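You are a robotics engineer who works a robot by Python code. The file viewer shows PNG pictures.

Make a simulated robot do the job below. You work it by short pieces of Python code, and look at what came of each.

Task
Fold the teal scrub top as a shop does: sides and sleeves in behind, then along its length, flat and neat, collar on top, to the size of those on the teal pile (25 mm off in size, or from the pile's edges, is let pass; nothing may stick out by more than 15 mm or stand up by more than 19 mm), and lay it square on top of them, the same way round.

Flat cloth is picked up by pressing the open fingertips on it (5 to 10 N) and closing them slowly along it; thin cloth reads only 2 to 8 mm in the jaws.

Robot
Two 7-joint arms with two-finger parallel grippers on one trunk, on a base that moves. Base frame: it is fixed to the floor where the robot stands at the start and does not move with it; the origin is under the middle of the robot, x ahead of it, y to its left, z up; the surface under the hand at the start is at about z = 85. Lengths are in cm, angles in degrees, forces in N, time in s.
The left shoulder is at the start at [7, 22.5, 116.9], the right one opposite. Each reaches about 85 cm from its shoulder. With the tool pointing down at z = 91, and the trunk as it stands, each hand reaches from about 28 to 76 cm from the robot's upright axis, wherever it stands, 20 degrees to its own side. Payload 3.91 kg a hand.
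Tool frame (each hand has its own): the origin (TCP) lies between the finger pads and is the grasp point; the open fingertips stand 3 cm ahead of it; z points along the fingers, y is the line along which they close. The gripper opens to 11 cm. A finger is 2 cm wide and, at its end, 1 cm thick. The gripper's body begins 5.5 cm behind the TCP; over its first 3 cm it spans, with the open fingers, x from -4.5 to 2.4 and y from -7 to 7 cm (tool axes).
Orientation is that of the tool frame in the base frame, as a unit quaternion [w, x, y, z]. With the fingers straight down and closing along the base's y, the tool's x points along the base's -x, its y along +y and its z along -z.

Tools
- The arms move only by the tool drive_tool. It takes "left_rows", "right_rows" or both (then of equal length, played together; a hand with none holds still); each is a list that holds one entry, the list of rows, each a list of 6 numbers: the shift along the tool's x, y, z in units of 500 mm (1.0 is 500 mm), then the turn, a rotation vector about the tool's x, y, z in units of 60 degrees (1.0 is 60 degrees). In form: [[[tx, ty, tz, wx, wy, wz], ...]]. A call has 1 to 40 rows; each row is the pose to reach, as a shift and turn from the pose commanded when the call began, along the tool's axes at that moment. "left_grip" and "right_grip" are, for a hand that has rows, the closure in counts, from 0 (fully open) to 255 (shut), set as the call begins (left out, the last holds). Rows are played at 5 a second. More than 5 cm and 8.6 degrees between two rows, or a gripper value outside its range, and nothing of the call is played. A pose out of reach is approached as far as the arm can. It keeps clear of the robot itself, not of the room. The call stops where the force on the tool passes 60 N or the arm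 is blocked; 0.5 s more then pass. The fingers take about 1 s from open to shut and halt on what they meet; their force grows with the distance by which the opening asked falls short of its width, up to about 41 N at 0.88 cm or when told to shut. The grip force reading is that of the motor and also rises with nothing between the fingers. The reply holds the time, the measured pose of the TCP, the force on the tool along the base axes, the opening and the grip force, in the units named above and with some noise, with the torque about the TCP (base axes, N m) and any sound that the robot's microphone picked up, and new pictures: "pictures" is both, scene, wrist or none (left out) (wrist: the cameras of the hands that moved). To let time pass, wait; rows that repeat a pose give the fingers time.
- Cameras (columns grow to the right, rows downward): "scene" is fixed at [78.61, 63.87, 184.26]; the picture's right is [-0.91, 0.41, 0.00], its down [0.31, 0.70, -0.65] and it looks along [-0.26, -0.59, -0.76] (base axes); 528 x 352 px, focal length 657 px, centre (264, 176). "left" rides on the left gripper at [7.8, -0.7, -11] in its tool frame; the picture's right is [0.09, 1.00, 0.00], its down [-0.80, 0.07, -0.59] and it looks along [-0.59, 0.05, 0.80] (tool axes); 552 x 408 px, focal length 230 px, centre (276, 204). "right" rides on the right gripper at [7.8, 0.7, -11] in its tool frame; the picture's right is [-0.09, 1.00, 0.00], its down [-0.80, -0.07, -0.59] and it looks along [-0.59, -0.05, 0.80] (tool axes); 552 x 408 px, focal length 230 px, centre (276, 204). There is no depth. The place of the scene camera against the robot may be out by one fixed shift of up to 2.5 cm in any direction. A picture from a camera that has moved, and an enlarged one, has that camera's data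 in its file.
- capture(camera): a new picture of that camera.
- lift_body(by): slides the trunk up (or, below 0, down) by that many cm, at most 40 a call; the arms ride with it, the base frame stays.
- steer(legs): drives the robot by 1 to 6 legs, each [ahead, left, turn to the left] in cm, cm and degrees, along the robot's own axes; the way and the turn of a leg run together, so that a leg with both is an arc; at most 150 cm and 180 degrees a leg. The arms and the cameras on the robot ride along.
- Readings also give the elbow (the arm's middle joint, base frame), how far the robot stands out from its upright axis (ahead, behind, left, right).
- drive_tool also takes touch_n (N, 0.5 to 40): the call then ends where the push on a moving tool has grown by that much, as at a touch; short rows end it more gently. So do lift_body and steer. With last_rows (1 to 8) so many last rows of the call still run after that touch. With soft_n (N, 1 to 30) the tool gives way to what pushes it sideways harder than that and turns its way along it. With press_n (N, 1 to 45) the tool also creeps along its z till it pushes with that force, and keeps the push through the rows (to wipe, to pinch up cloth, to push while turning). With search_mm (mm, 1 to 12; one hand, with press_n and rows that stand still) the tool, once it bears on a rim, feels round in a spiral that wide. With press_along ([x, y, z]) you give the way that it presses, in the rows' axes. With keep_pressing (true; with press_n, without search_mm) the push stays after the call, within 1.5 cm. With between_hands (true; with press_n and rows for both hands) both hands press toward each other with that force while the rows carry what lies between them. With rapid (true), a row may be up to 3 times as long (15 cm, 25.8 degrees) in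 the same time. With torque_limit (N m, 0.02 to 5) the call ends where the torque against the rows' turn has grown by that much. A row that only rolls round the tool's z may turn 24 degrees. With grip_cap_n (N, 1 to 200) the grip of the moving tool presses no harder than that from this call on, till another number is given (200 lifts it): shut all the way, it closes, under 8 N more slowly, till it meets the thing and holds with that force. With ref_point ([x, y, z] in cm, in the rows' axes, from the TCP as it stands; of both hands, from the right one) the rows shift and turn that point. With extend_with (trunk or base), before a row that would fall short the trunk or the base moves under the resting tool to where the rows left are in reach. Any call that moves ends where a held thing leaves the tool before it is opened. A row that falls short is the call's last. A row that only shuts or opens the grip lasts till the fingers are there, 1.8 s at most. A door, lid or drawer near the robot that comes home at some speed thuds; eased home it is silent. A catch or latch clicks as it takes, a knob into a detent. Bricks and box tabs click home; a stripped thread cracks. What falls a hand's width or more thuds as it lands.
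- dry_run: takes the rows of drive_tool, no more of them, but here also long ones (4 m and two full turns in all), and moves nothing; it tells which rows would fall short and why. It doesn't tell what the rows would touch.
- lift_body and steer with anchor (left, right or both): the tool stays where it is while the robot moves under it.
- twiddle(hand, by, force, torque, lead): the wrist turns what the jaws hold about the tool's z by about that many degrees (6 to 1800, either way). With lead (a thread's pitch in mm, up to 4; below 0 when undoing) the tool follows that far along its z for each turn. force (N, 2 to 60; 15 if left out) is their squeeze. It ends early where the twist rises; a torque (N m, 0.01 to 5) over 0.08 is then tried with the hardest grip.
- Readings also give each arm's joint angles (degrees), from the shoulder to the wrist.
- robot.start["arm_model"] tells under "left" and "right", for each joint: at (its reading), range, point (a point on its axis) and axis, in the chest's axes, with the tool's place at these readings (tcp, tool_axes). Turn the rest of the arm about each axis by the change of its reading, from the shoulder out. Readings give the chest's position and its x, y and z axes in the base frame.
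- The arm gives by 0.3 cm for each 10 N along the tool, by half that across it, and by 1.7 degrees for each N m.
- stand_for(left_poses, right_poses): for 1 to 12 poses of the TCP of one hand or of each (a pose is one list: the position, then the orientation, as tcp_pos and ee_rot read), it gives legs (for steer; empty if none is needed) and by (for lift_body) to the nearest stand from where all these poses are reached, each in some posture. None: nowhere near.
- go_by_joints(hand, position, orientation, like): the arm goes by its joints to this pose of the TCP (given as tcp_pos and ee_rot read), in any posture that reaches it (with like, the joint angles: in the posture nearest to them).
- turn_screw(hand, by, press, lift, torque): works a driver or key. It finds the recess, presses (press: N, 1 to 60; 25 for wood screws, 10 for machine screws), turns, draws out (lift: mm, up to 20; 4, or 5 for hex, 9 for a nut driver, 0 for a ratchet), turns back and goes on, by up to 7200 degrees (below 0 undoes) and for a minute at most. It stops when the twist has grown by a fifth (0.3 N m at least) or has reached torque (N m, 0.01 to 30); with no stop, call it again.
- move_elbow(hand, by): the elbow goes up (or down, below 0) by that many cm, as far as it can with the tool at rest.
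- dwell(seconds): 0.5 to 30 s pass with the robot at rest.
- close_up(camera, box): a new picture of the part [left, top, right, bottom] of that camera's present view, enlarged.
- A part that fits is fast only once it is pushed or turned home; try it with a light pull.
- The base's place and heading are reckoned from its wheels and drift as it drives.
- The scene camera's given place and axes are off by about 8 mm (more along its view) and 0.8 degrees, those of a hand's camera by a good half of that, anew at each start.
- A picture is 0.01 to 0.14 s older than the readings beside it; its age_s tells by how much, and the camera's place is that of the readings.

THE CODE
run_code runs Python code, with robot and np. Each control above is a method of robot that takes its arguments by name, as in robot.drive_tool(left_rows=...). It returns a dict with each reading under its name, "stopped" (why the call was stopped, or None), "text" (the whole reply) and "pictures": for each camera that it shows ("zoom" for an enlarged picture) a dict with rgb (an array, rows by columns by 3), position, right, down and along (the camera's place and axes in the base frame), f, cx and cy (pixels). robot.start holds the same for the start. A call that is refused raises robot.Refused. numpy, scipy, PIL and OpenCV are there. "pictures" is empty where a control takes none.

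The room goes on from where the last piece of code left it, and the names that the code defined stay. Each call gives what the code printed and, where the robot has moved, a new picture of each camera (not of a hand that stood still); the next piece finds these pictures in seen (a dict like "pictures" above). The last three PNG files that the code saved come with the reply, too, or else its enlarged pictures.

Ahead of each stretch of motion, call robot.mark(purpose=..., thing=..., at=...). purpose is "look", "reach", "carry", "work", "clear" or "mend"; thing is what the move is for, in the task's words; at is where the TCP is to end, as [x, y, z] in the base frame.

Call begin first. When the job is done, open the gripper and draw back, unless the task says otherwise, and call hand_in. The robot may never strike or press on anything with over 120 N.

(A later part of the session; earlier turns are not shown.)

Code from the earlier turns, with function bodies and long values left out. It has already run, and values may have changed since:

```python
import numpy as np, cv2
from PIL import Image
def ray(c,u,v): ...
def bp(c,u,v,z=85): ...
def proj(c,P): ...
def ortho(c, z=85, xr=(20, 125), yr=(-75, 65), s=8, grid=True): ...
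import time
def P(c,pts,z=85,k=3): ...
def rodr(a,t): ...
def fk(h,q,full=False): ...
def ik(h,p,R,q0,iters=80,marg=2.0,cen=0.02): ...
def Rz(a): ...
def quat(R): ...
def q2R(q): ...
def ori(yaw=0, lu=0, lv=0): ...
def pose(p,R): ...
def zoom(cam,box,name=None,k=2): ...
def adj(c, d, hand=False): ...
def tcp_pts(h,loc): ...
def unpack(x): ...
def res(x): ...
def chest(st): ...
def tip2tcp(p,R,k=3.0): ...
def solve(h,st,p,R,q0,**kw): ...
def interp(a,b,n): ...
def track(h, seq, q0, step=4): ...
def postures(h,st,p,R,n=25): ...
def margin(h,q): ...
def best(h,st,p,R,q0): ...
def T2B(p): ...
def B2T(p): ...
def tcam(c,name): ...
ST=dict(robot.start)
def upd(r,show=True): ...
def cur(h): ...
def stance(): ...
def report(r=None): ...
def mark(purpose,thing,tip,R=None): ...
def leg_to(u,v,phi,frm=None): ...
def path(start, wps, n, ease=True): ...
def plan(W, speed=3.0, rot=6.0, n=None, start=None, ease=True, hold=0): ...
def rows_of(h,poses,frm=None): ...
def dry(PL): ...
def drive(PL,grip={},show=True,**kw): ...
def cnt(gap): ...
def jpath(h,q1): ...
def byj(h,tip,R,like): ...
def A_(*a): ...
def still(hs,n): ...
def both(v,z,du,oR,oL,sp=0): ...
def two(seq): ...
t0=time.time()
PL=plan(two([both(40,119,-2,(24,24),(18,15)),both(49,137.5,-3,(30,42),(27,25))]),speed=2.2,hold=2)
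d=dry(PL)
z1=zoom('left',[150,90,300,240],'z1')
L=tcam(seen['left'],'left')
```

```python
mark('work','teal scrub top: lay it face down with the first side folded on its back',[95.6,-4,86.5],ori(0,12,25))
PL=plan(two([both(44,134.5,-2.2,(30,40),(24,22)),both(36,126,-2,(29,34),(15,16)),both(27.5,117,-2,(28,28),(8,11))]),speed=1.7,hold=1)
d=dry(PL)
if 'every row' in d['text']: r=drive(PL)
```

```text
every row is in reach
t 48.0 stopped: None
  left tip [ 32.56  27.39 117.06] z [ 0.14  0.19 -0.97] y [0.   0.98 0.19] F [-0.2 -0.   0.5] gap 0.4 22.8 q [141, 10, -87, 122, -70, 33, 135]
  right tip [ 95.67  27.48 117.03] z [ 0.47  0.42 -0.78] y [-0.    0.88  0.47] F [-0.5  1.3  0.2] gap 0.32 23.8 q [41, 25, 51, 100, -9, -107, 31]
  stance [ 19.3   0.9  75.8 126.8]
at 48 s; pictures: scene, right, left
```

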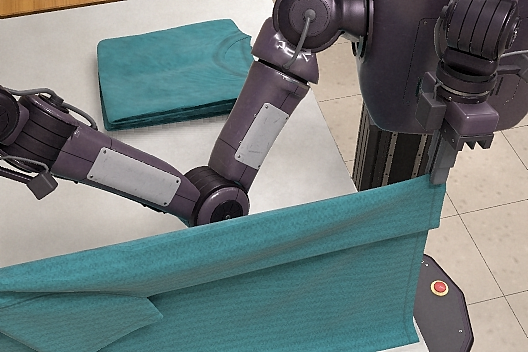

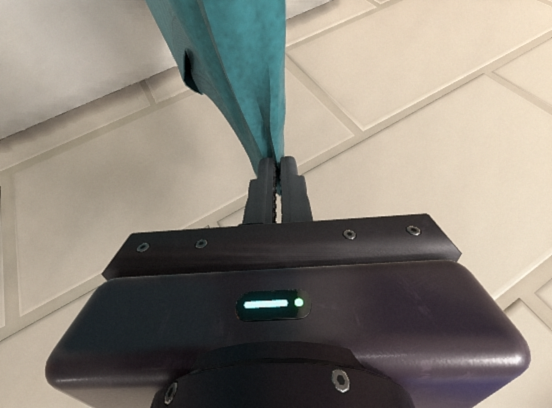

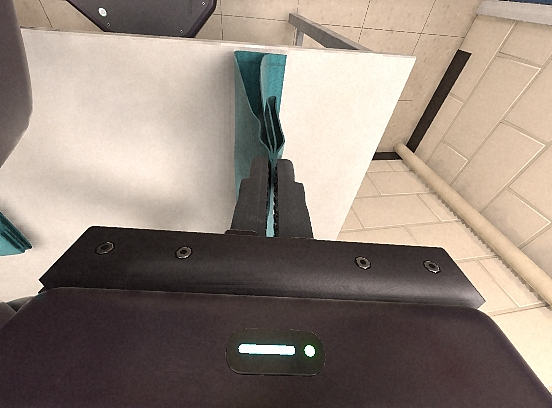

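```python
z1=zoom('left',[180,30,360,170],'z1')
L=tcam(z1,'left'); print(L['position'].round(1))
Image.fromarray(ortho(tcam(seen['left'],'left'),z=85.2,xr=(25,80),yr=(-10,65),s=12)).save('p.png')
```

```text
[ 23.3  24.5 129.2]
at 49 s; pictures: z1.png, p.png
```

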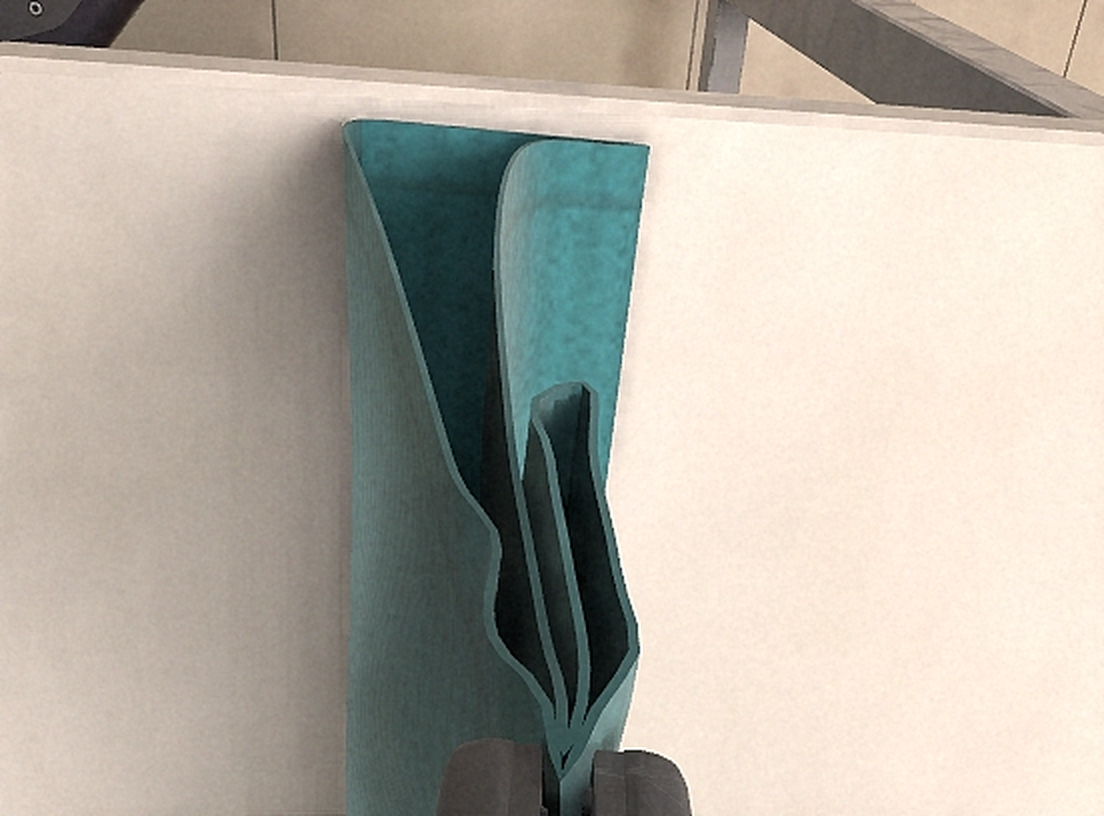

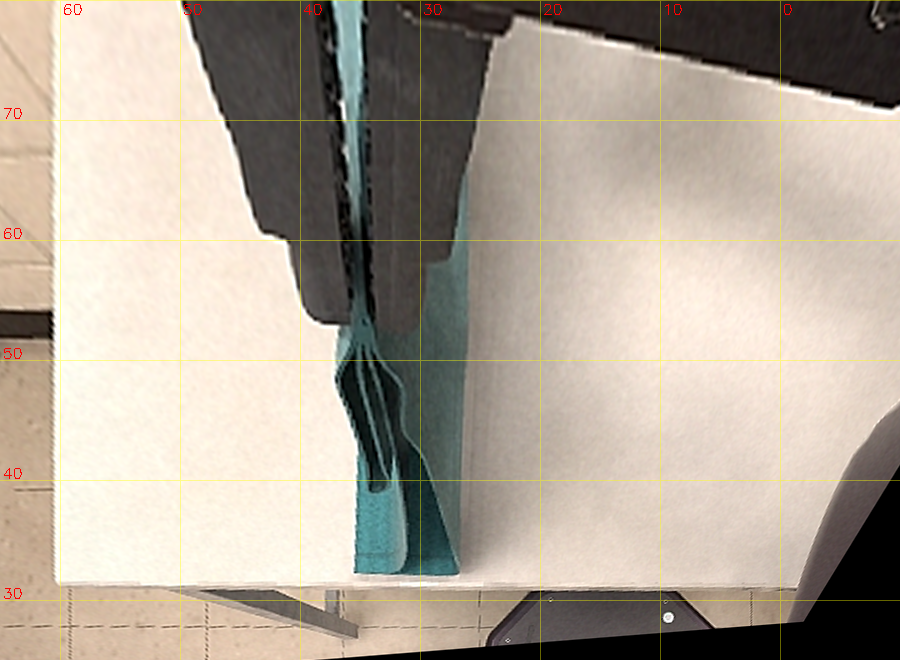

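```python
s=stance(); s2=(s[0],-29.5,s[2],s[3])
for h in ('left','right'):
    o=track(h,[(s2,*cur(h))],ST[h+'_joint angles']); print(h,o[0][0].round(0),o[0][1:])
r=upd(robot.steer(legs=[leg_to(19.2,-29.5,s[2])],anchor='both'))
```

```text
left [ 131.    7. -119.   75.  -67.   36.   83.] (np.float64(0.0011827361805152408), np.float64(0.008930964249947224))
right [ 72.  29.   5.  41.   1. -76.  55.] (np.float64(0.0019000632745397774), np.float64(0.008498842188815671))
t 56.0 stopped: None
  left tip [ 32.8   27.07 117.06] z [ 0.14  0.19 -0.97] y [0.   0.98 0.19] F [-0.1  0.6  0.2] gap 0.4 23.2 q [132, 6, -121, 76, -65, 37, 84]
  right tip [ 95.9   27.02 117.07] z [ 0.47  0.41 -0.78] y [0.   0.88 0.47] F [ 0.4 -0.  -1.2] gap 0.32 24.2 q [72, 28, 5, 42, 3, -77, 53]
  stance [ 19.4 -30.   75.7 126.9]
at 57 s; pictures: scene, right, left
```

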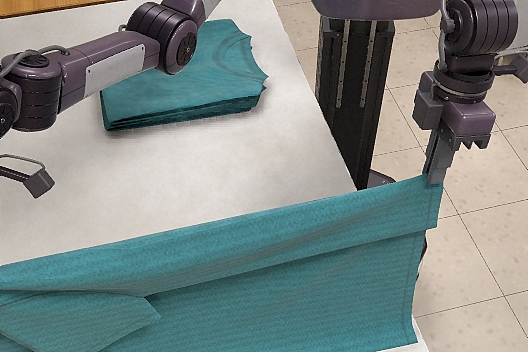

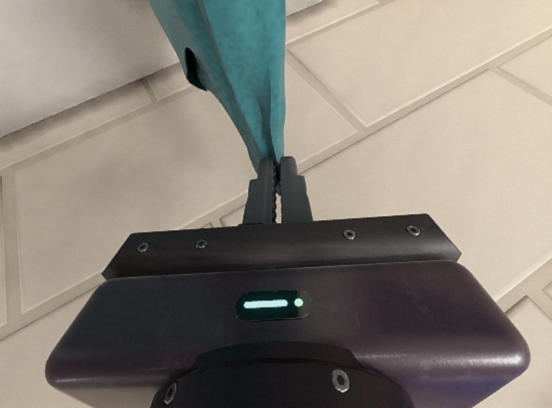

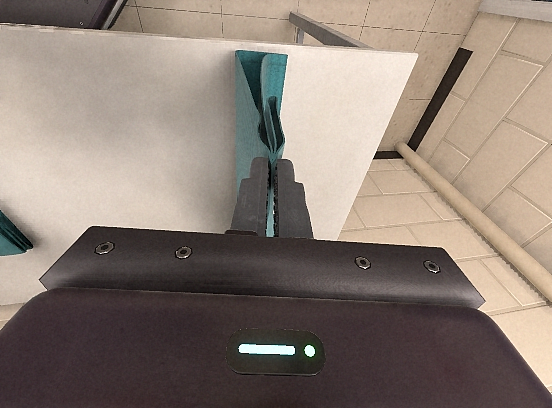

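```python
PL=plan(two([both(19,112,-1.9,(24,28),(8,12)),both(11,105,-1.9,(20,28),(9,13)),both(1.5,95,-1.9,(15,28),(10,14)),both(-4,88,-1.9,(11,28),(10,14))]),speed=1.8,hold=1)
d=dry(PL)
if 'every row' in d['text']:
    r=drive(PL)
    Image.fromarray(ortho(tcam(robot.capture(camera='scene')['pictures']['scene'],'scene'),z=85.8,xr=(25,105),yr=(-30,50),s=12)).save('p.png')
```

```text
every row is in reach
t 62.7 stopped: None
  left tip [32.65 -4.05 87.97] z [ 0.17  0.23 -0.96] y [0.   0.97 0.24] F [ 0.1 -0.1 -0.4] gap 0.4 23.5 q [102, -11, -118, 120, -62, -21, 140]
  right tip [95.66 -4.1  88.  ] z [ 0.19  0.46 -0.87] y [-0.    0.88  0.47] F [ 0.3 -0.6 -1. ] gap 0.32 24.1 q [32, 14, 75, 77, -16, -87, 18]
  stance [ 19.4 -30.   75.7 126.8]
at 63 s; pictures: scene, right, left, p.png
```

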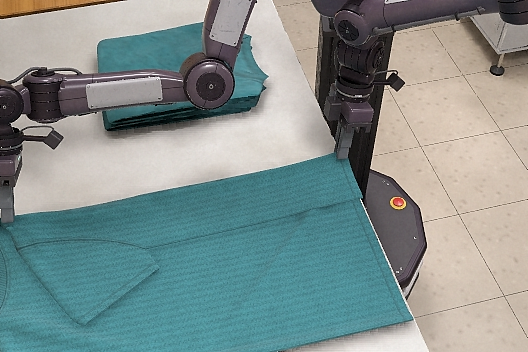

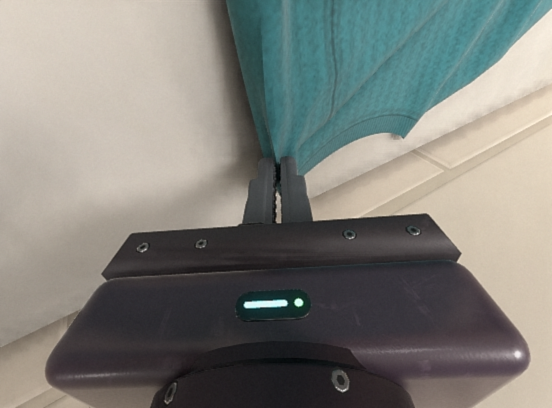

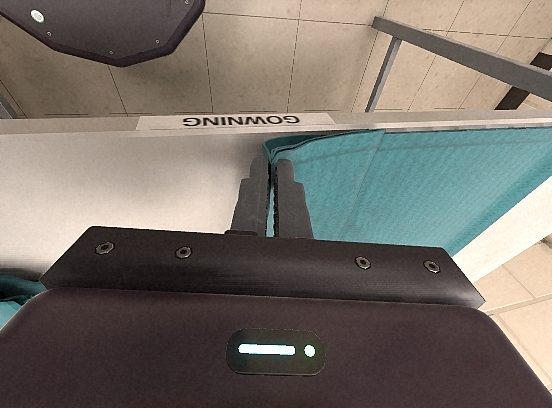

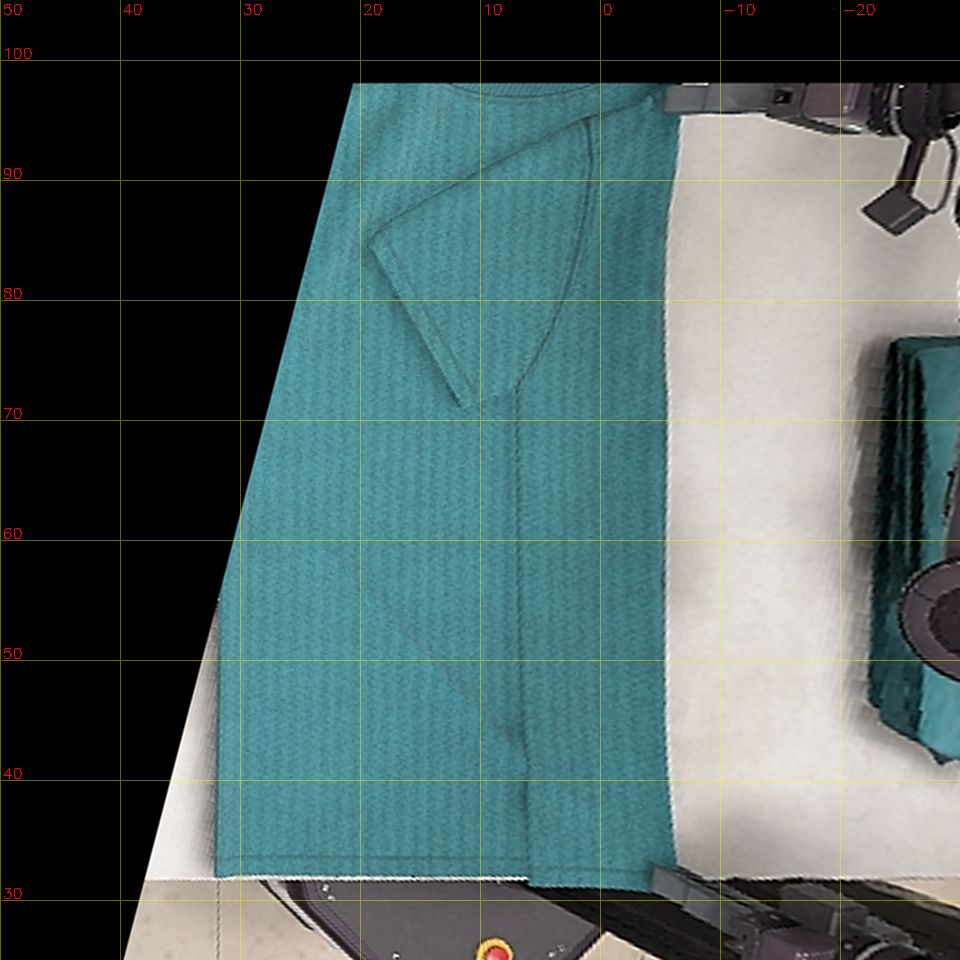

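```python
PL=plan(two([both(-4.8,86.7,-1.8,(10,30),(10,15))]),n=3,hold=1)
r=drive(PL,show=False)
mark('clear','teal scrub top, first side',[93,-7,98],ori(0,20,20))
r=upd(robot.drive_tool(**still(('left','right'),4),left_grip=cnt(2.6),right_grip=cnt(2.6)))
PL=plan(two([both(-6,89,-1.8,(10,29),(10,14)),((A_(92,-4,100),ori(0,25,20)),(A_(33,-4,98),ori(0,10,5)))]),speed=2.5)
r=drive(PL,grip={'left':cnt(4),'right':cnt(4)})
def sview(z=85.8,xr=(25,105),yr=(-30,50),s=12,name='p.png',box=None):
    c=robot.capture(camera='scene')['pictures']['scene'] if box is None else zoom('scene',box)
    Image.fromarray(ortho(tcam(c,'scene'),z=z,xr=xr,yr=yr,s=s)).save(name); return c
sview();
```

```text
t 65.3 stopped: None
  left tip [32.81 -4.77 86.71] z [ 0.17  0.25 -0.95] y [0.   0.97 0.26] F [-0.5 -0.9  0.9] gap 2.59 0.1 q [97, -12, -118, 118, -66, -25, 140]
  right tip [95.79 -4.79 86.65] z [ 0.17  0.49 -0.85] y [0.   0.87 0.5 ] F [ 0.3  0.6 -0.2] gap 2.63 0.0 q [33, 15, 79, 74, -17, -87, 16]
  stance [ 19.4 -30.   75.7 126.9]
t 67.4 stopped: None
  left tip [33.02 -4.02 98.05] z [ 0.17  0.09 -0.98] y [0.   1.   0.09] F [-0.5  0.3 -2.1] gap 4.0 0.0 q [106, 4, -100, 125, -70, -3, 134]
  right tip [91.94 -3.95 99.97] z [ 0.42  0.31 -0.85] y [0.   0.94 0.34] F [ 0.8  0.2 -0.6] gap 4.03 0.1 q [21, 12, 55, 104, -10, -94, 32]
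  stance [ 19.4 -30.   75.7 127. ]
at 67 s; pictures: scene, right, left, p.png
```

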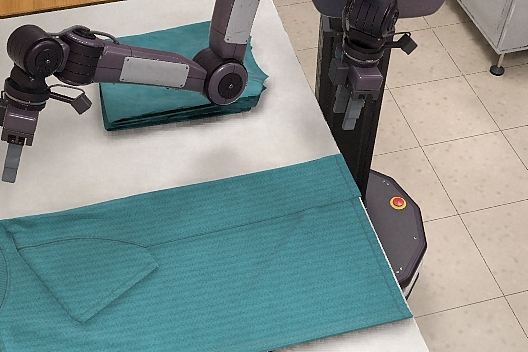

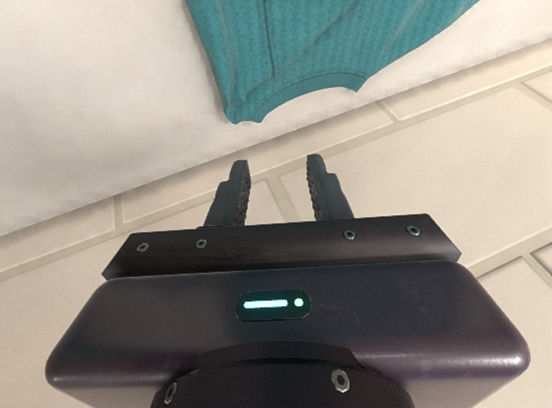

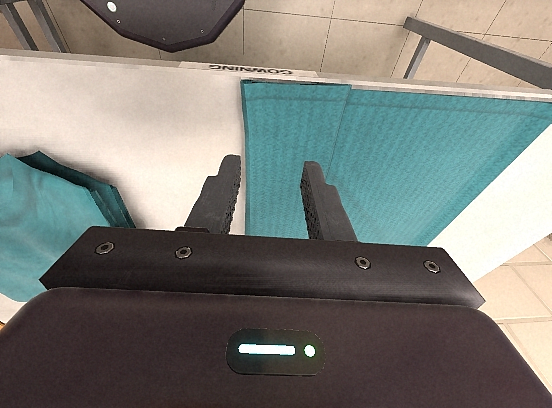

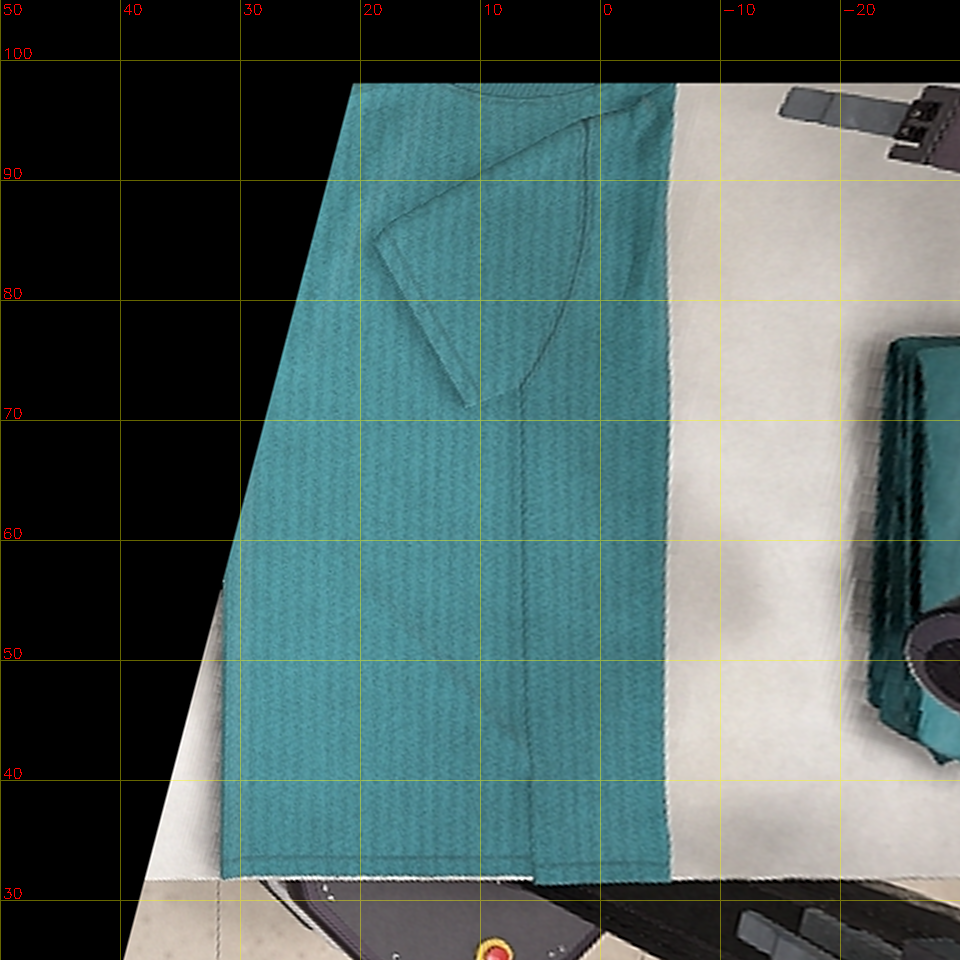

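```python
V4={k:seen[k] for k in seen}
zp4=zoom('left',[0,130,170,256],'z1')
z3=zoom('right',[150,0,500,259])
a=ortho(tcam(z3,'right'),z=85.6,xr=(75,108),yr=(-20,45),s=16)
b=ortho(tcam(seen['left'],'left'),z=85.6,xr=(25,55),yr=(-20,45),s=16)
Image.fromarray(np.vstack([a,b])).save('p.png')
z2=zoom('right',[190,40,390,188],'z2')
```

```text
at 67 s; pictures: z1.png, p.png, z2.png
```

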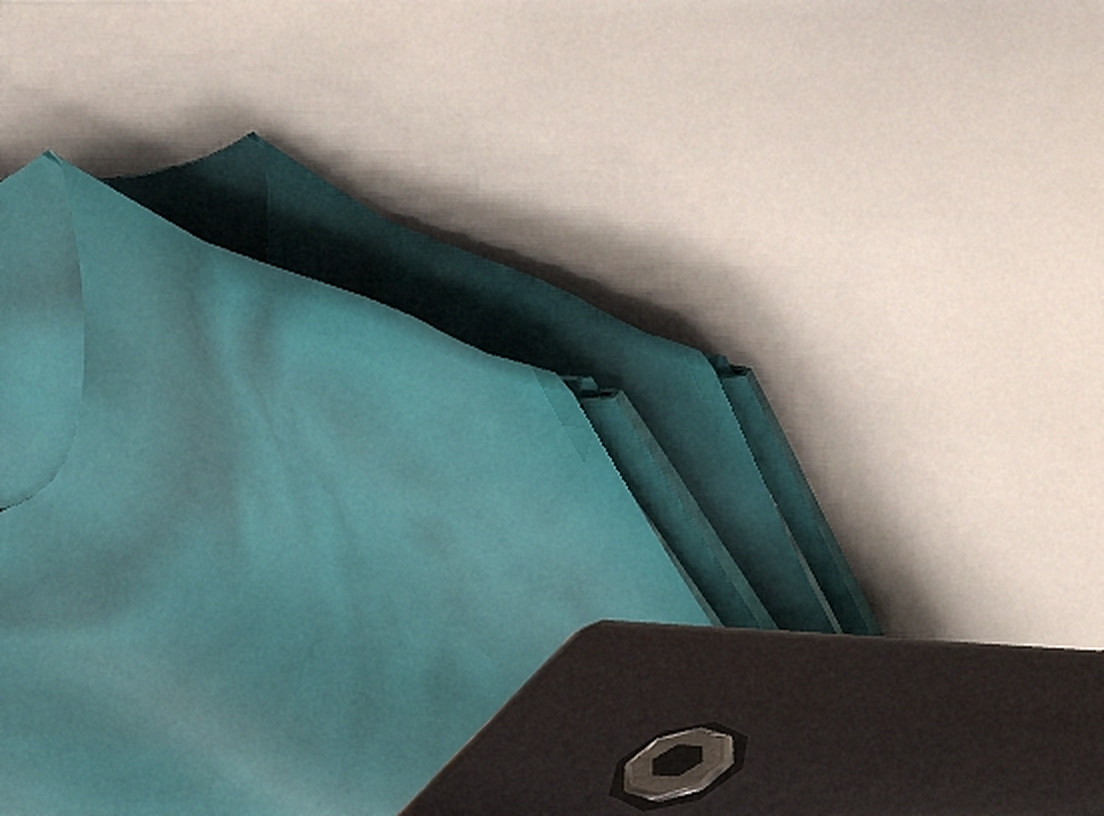

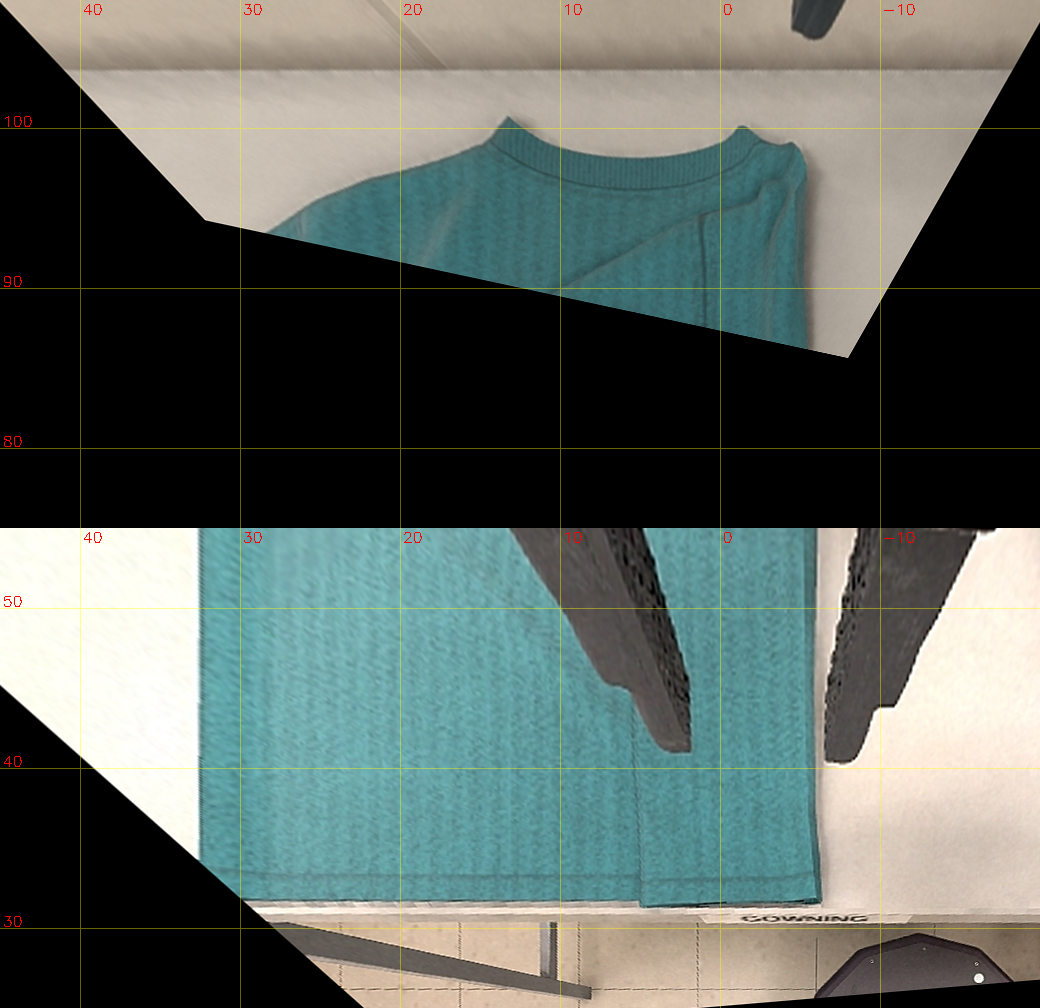

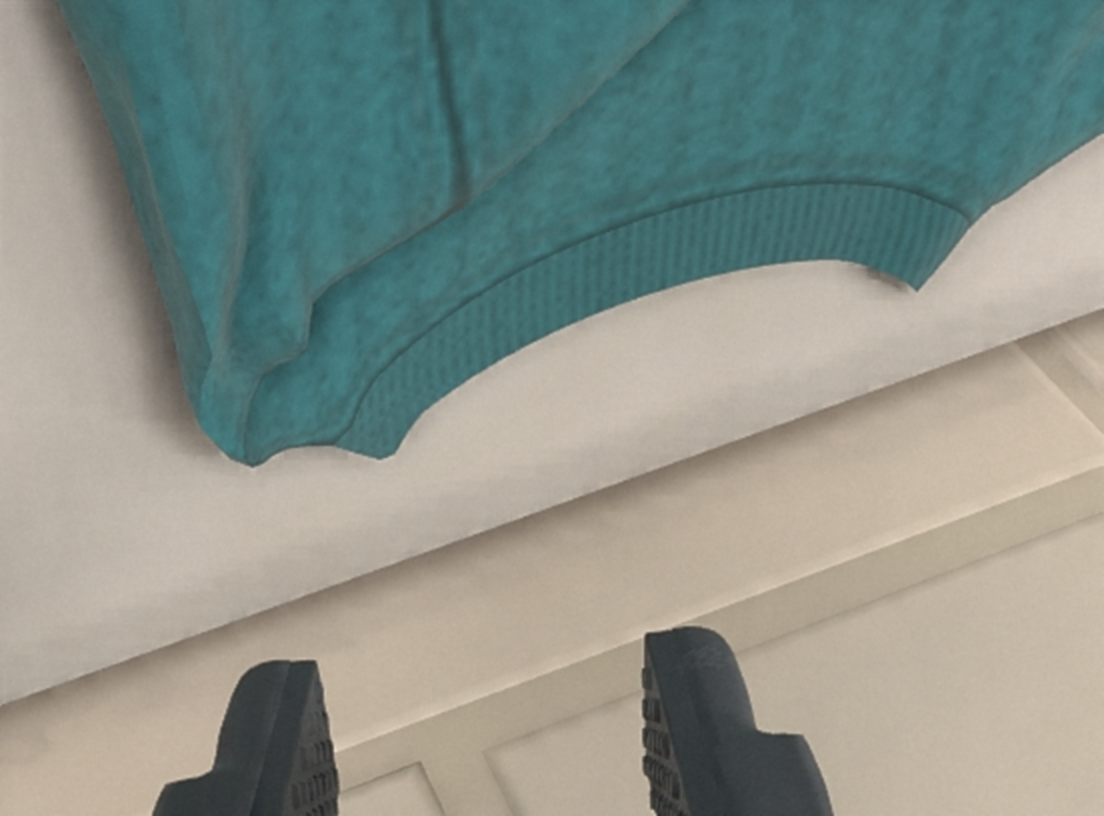

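```python
mark('reach','second side of the teal scrub top: cuff and hem corner',[82.5,42,85.3],ori(0,15,0))
r=upd(robot.steer(legs=[leg_to(19.4,-7.5,76)]),False)
PL=plan({'right':[(A_(77,40,99),ori(0,14,0))],'left':[(A_(33.5,29,96),ori(0,10,0))]},speed=3.2)
d=dry(PL)
if 'every row' in d['text']:
    r=drive(PL)
    cr=robot.capture(camera='right')['pictures']['right']; cl=robot.capture(camera='left')['pictures']['left']
    a=ortho(tcam(cr,'right'),z=85.5,xr=(65,108),yr=(-5,60),s=16)
    b=ortho(tcam(cl,'left'),z=85.5,xr=(25,50),yr=(-5,60),s=16)
    Image.fromarray(np.vstack([a,b])).save('p.png')
```

```text
every row is in reach
t 72.5 stopped: None
  left tip [33.5  28.91 96.  ] z [ 0.18  0.   -0.98] y [-0.  1.  0.] F [-0.7  1.  -0.4] gap 4.0 0.1 q [103, 14, -106, 110, -64, 3, 111]
  right tip [77.01 39.93 99.05] z [ 0.24  0.   -0.97] y [-0.  1.  0.] F [ 0.1  0.1 -0.2] gap 4.03 0.0 q [38, 19, 6, 78, -2, -111, 61]
  stance [ 19.2  -7.   75.9 126.9]
at 72 s; pictures: scene, right, left, p.png
```

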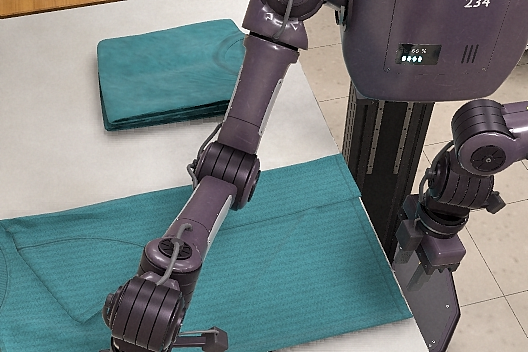

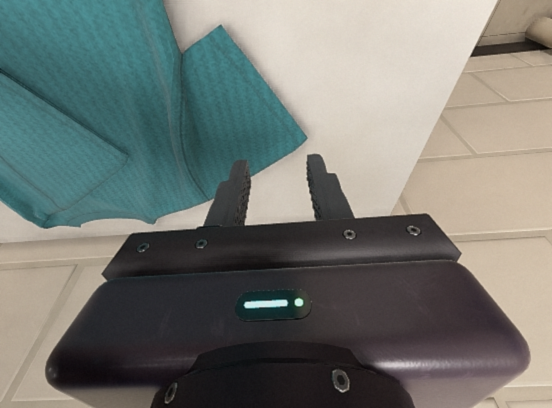

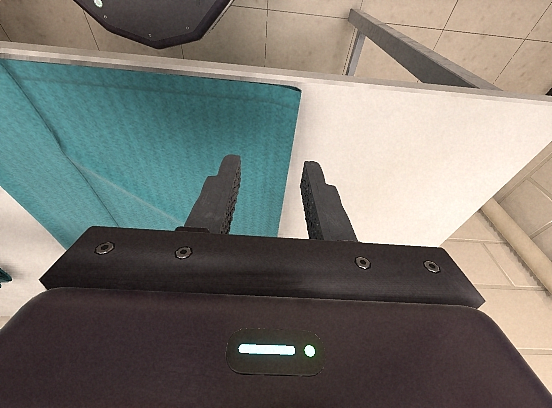

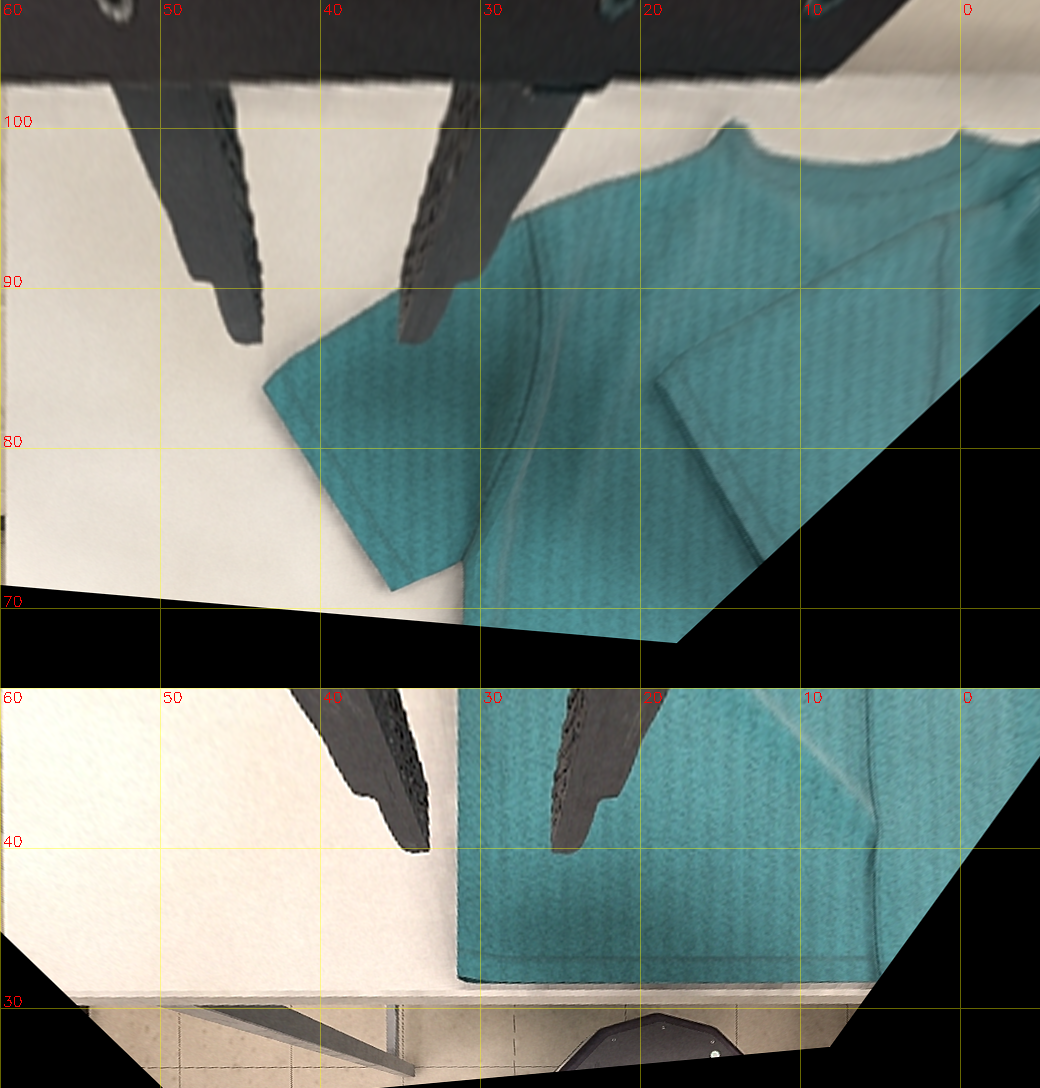

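```python
g2R=(A_(83.5,40.2,85.9),ori(0,10,0)); g2L=(A_(33.5,29.0,86.0),ori(0,8,0))
PL=plan({'right':[(g2R[0]+A_(-1,0,4),ori(0,11,0)),g2R],'left':[(g2L[0]+A_(0,0,4),ori(0,9,0)),g2L]},speed=2.5)
r=drive(PL,grip={'left':cnt(3.3),'right':cnt(3.3)})
r=upd(robot.drive_tool(**still(('left','right'),9),press_n=7.5))
z1=zoom('right',[200,110,360,228],'z1'); z2=zoom('left',[190,110,350,228],'z2')
```

```text
t 74.5 stopped: None
  left tip [33.46 28.99 86.03] z [ 0.14 -0.   -0.99] y [-0.  1. -0.] F [-0.  -1.  -0.5] gap 3.29 0.0 q [92, 9, -115, 101, -57, -5, 105]
  right tip [83.46 40.18 85.87] z [ 0.18 -0.   -0.98] y [ 0.  1. -0.] F [-0.5 -0.3  1. ] gap 3.33 0.1 q [41, 21, 11, 50, -2, -88, 57]
  stance [ 19.2  -7.   75.9 127. ]
t 76.4 stopped: None
  left tip [33.57 28.97 85.36] z [ 0.14 -0.   -0.99] y [ 0.  1. -0.] F [-1.4 -0.8 10.2] gap 3.29 0.0 q [92, 8, -116, 100, -57, -5, 105]
  right tip [83.63 40.26 85.16] z [ 0.17  0.   -0.99] y [0. 1. 0.] F [-2.  -0.7  6.8] gap 3.33 0.1 q [42, 21, 11, 48, -2, -87, 56]
  stance [ 19.2  -7.   75.9 127. ]
at 76 s; pictures: scene, right, left, z1.png, z2.png
```

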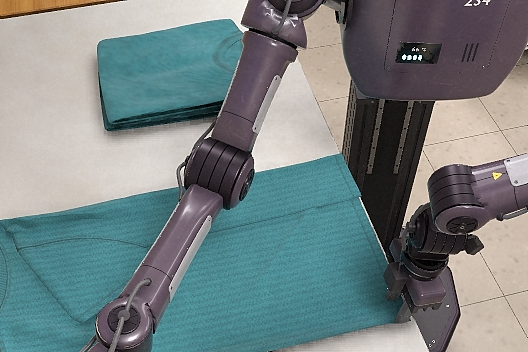

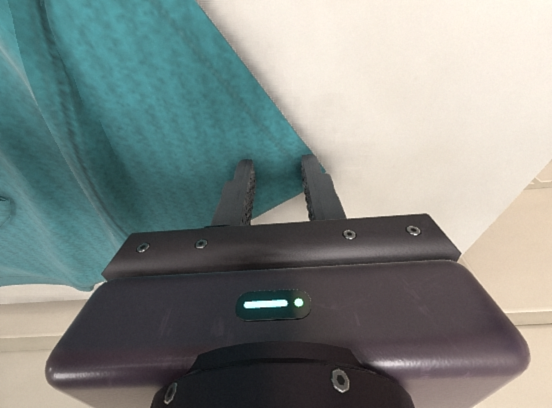

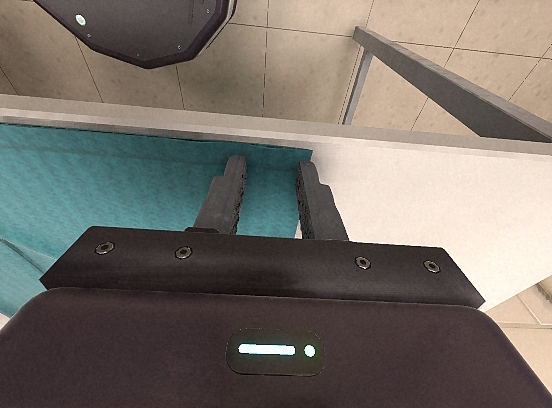

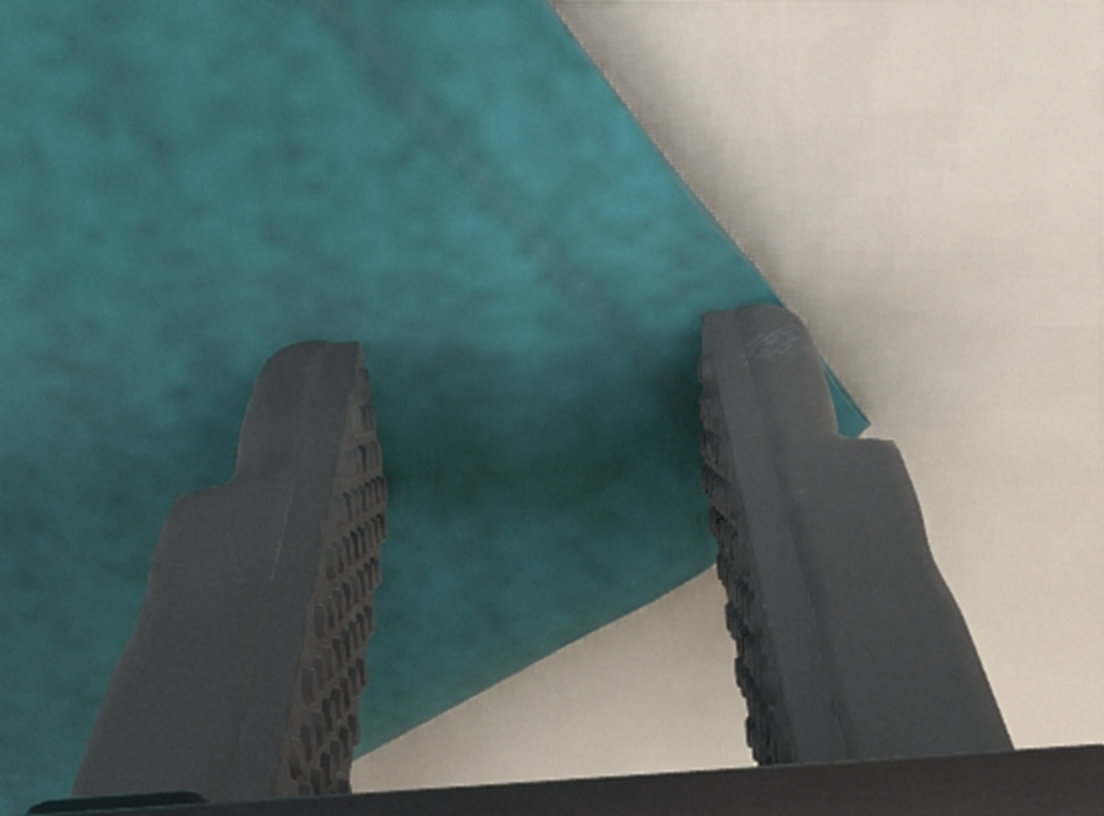

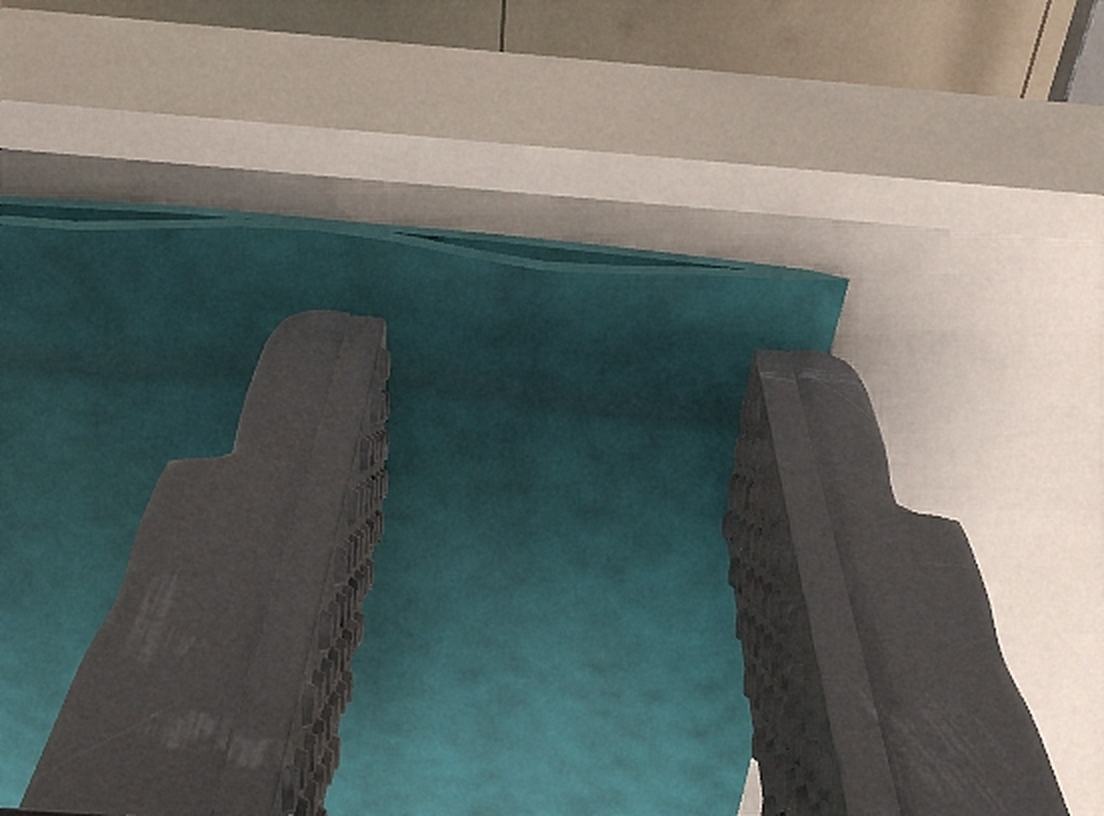

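```python
r=upd(robot.drive_tool(**still(('left','right'),8),press_n=7.5,left_grip=255,right_grip=255,grip_cap_n=7.5))
z1=zoom('right',[200,110,360,228],'z1'); z2=zoom('left',[190,110,350,228],'z2'); sview();
```

```text
t 81.4 stopped: None
  left tip [33.63 28.96 85.39] z [ 0.14  0.   -0.99] y [-0.  1.  0.] F [-1.  -1.3  6.8] gap 0.29 8.5 q [91, 8, -115, 100, -58, -5, 105]
  right tip [83.74 40.27 85.17] z [ 0.17  0.01 -0.98] y [-0.    1.    0.01] F [ 0.1 -0.5  7.8] gap 0.34 8.5 q [41, 21, 11, 48, -2, -86, 56]
  stance [ 19.2  -7.   75.9 127. ]
at 81 s; pictures: scene, right, left, z1.png, z2.png, p.png
```

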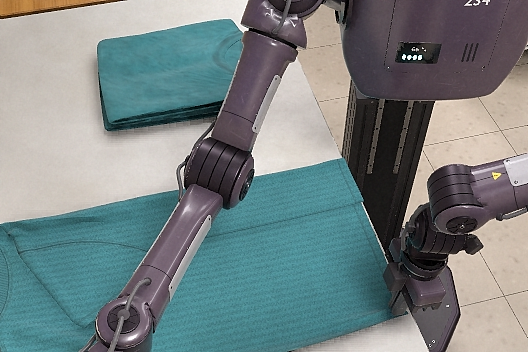

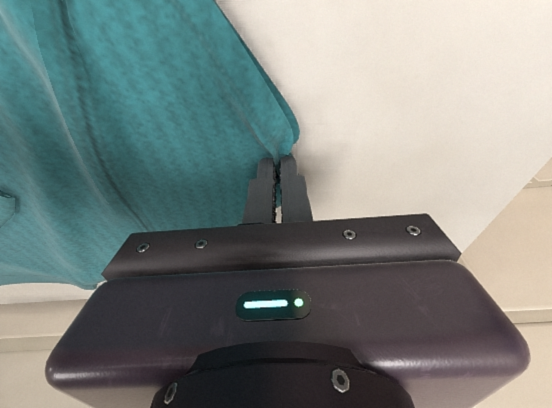

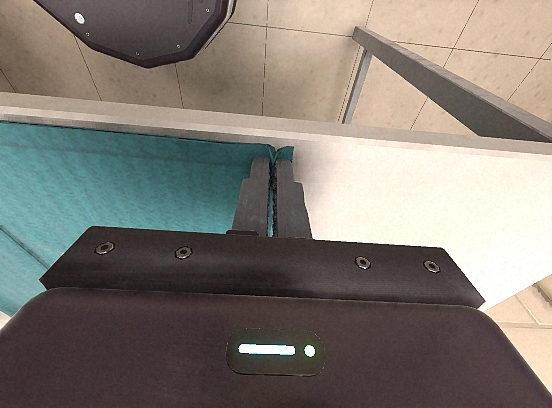

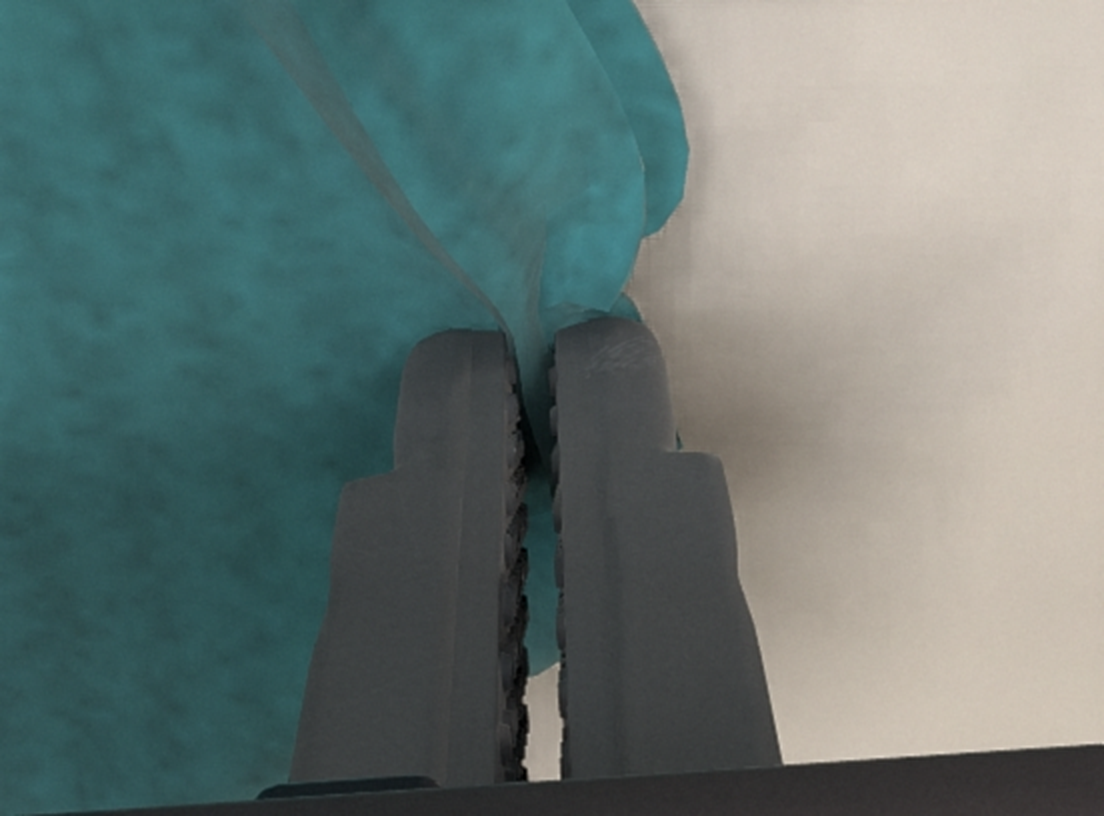

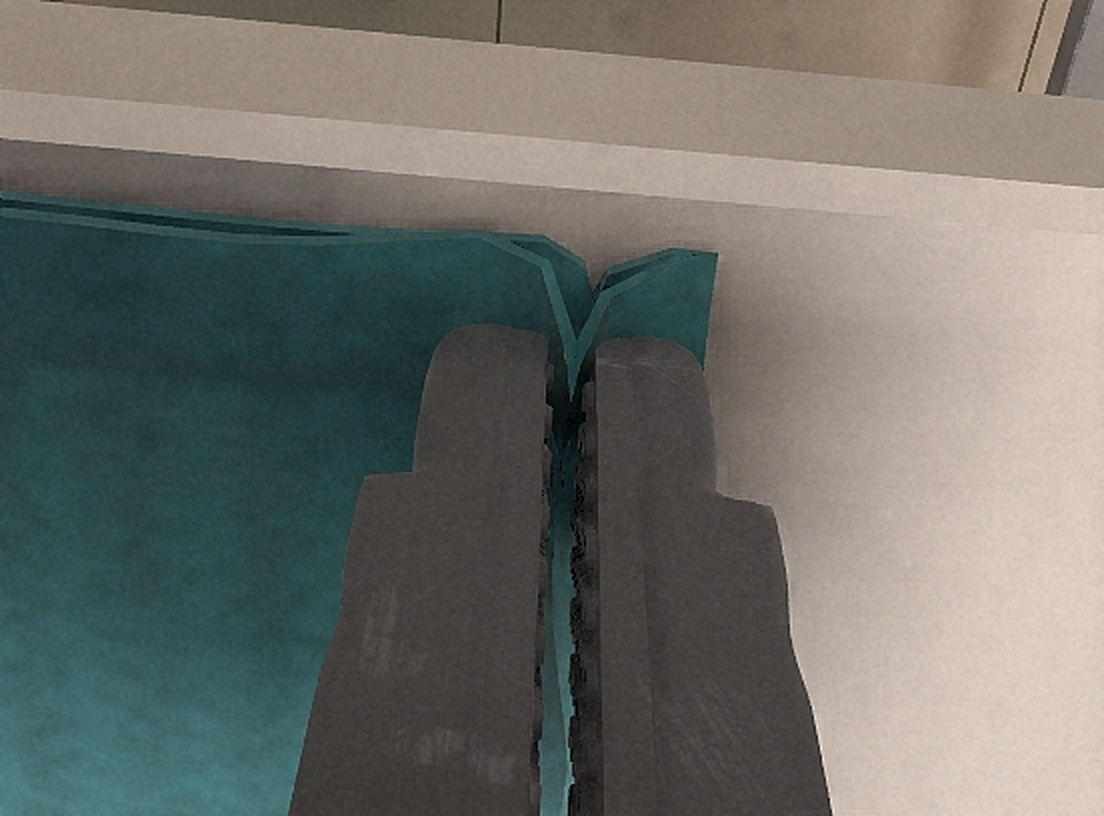

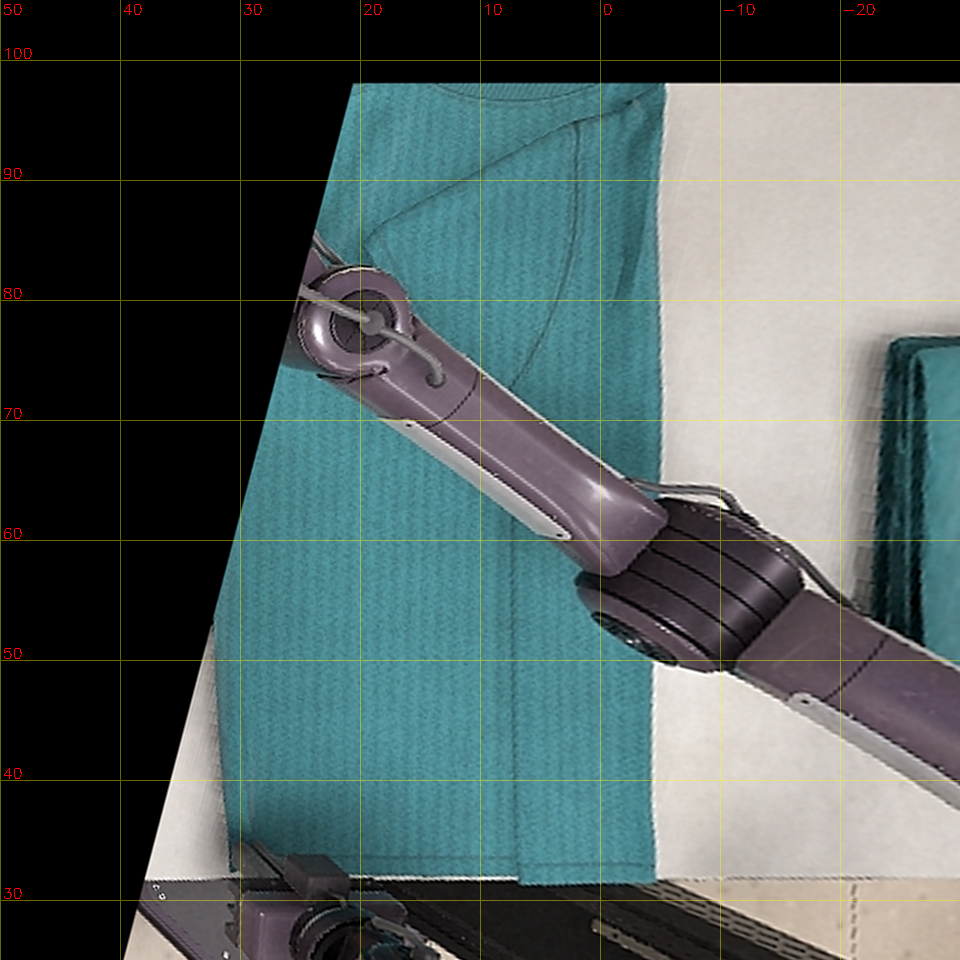

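```python
mark('work','teal scrub top: fold the second side and sleeve onto the back',[83.7,5.3,87.5],ori(0,10,40))
r=upd(robot.drive_tool(**still(('left','right'),2),left_grip=255,right_grip=255,grip_cap_n=25),False)
def arc(t,k,oR,oL):
    a=np.radians(t)
    return (A_(83.7,22.0+18.0*k*np.cos(a),85.5+18.0*k*np.sin(a)),ori(0,*oR)),(A_(33.6,22.3+6.6*k*np.cos(a),85.7+6.6*k*np.sin(a)),ori(0,*oL))
PL=plan(two([arc(15,.99,(11,0),(8,0)),arc(40,.96,(14,3),(8,2)),arc(70,.94,(18,10),(8,5)),arc(100,.93,(20,20),(8,10))]),speed=1.8,hold=1)
d=dry(PL)
if 'every row' in d['text']:
    r=drive(PL); z2=zoom('left',[150,70,390,248],'z2')
```

```text
every row is in reach
t 86.7 stopped: None
  left tip [33.52 21.33 91.47] z [ 0.14  0.17 -0.98] y [0.01 0.99 0.17] F [-0.3 -0.9 -1.5] gap 0.23 22.8 q [98, -1, -108, 117, -70, -14, 129]
  right tip [ 83.53  19.04 101.53] z [ 0.34  0.32 -0.88] y [0.   0.94 0.34] F [ 0.7  1.6 -0.1] gap 0.29 22.3 q [17, 4, 51, 118, -4, -105, 31]
  stance [ 19.2  -7.   75.9 127. ]
at 88 s; pictures: scene, right, left, z2.png
```

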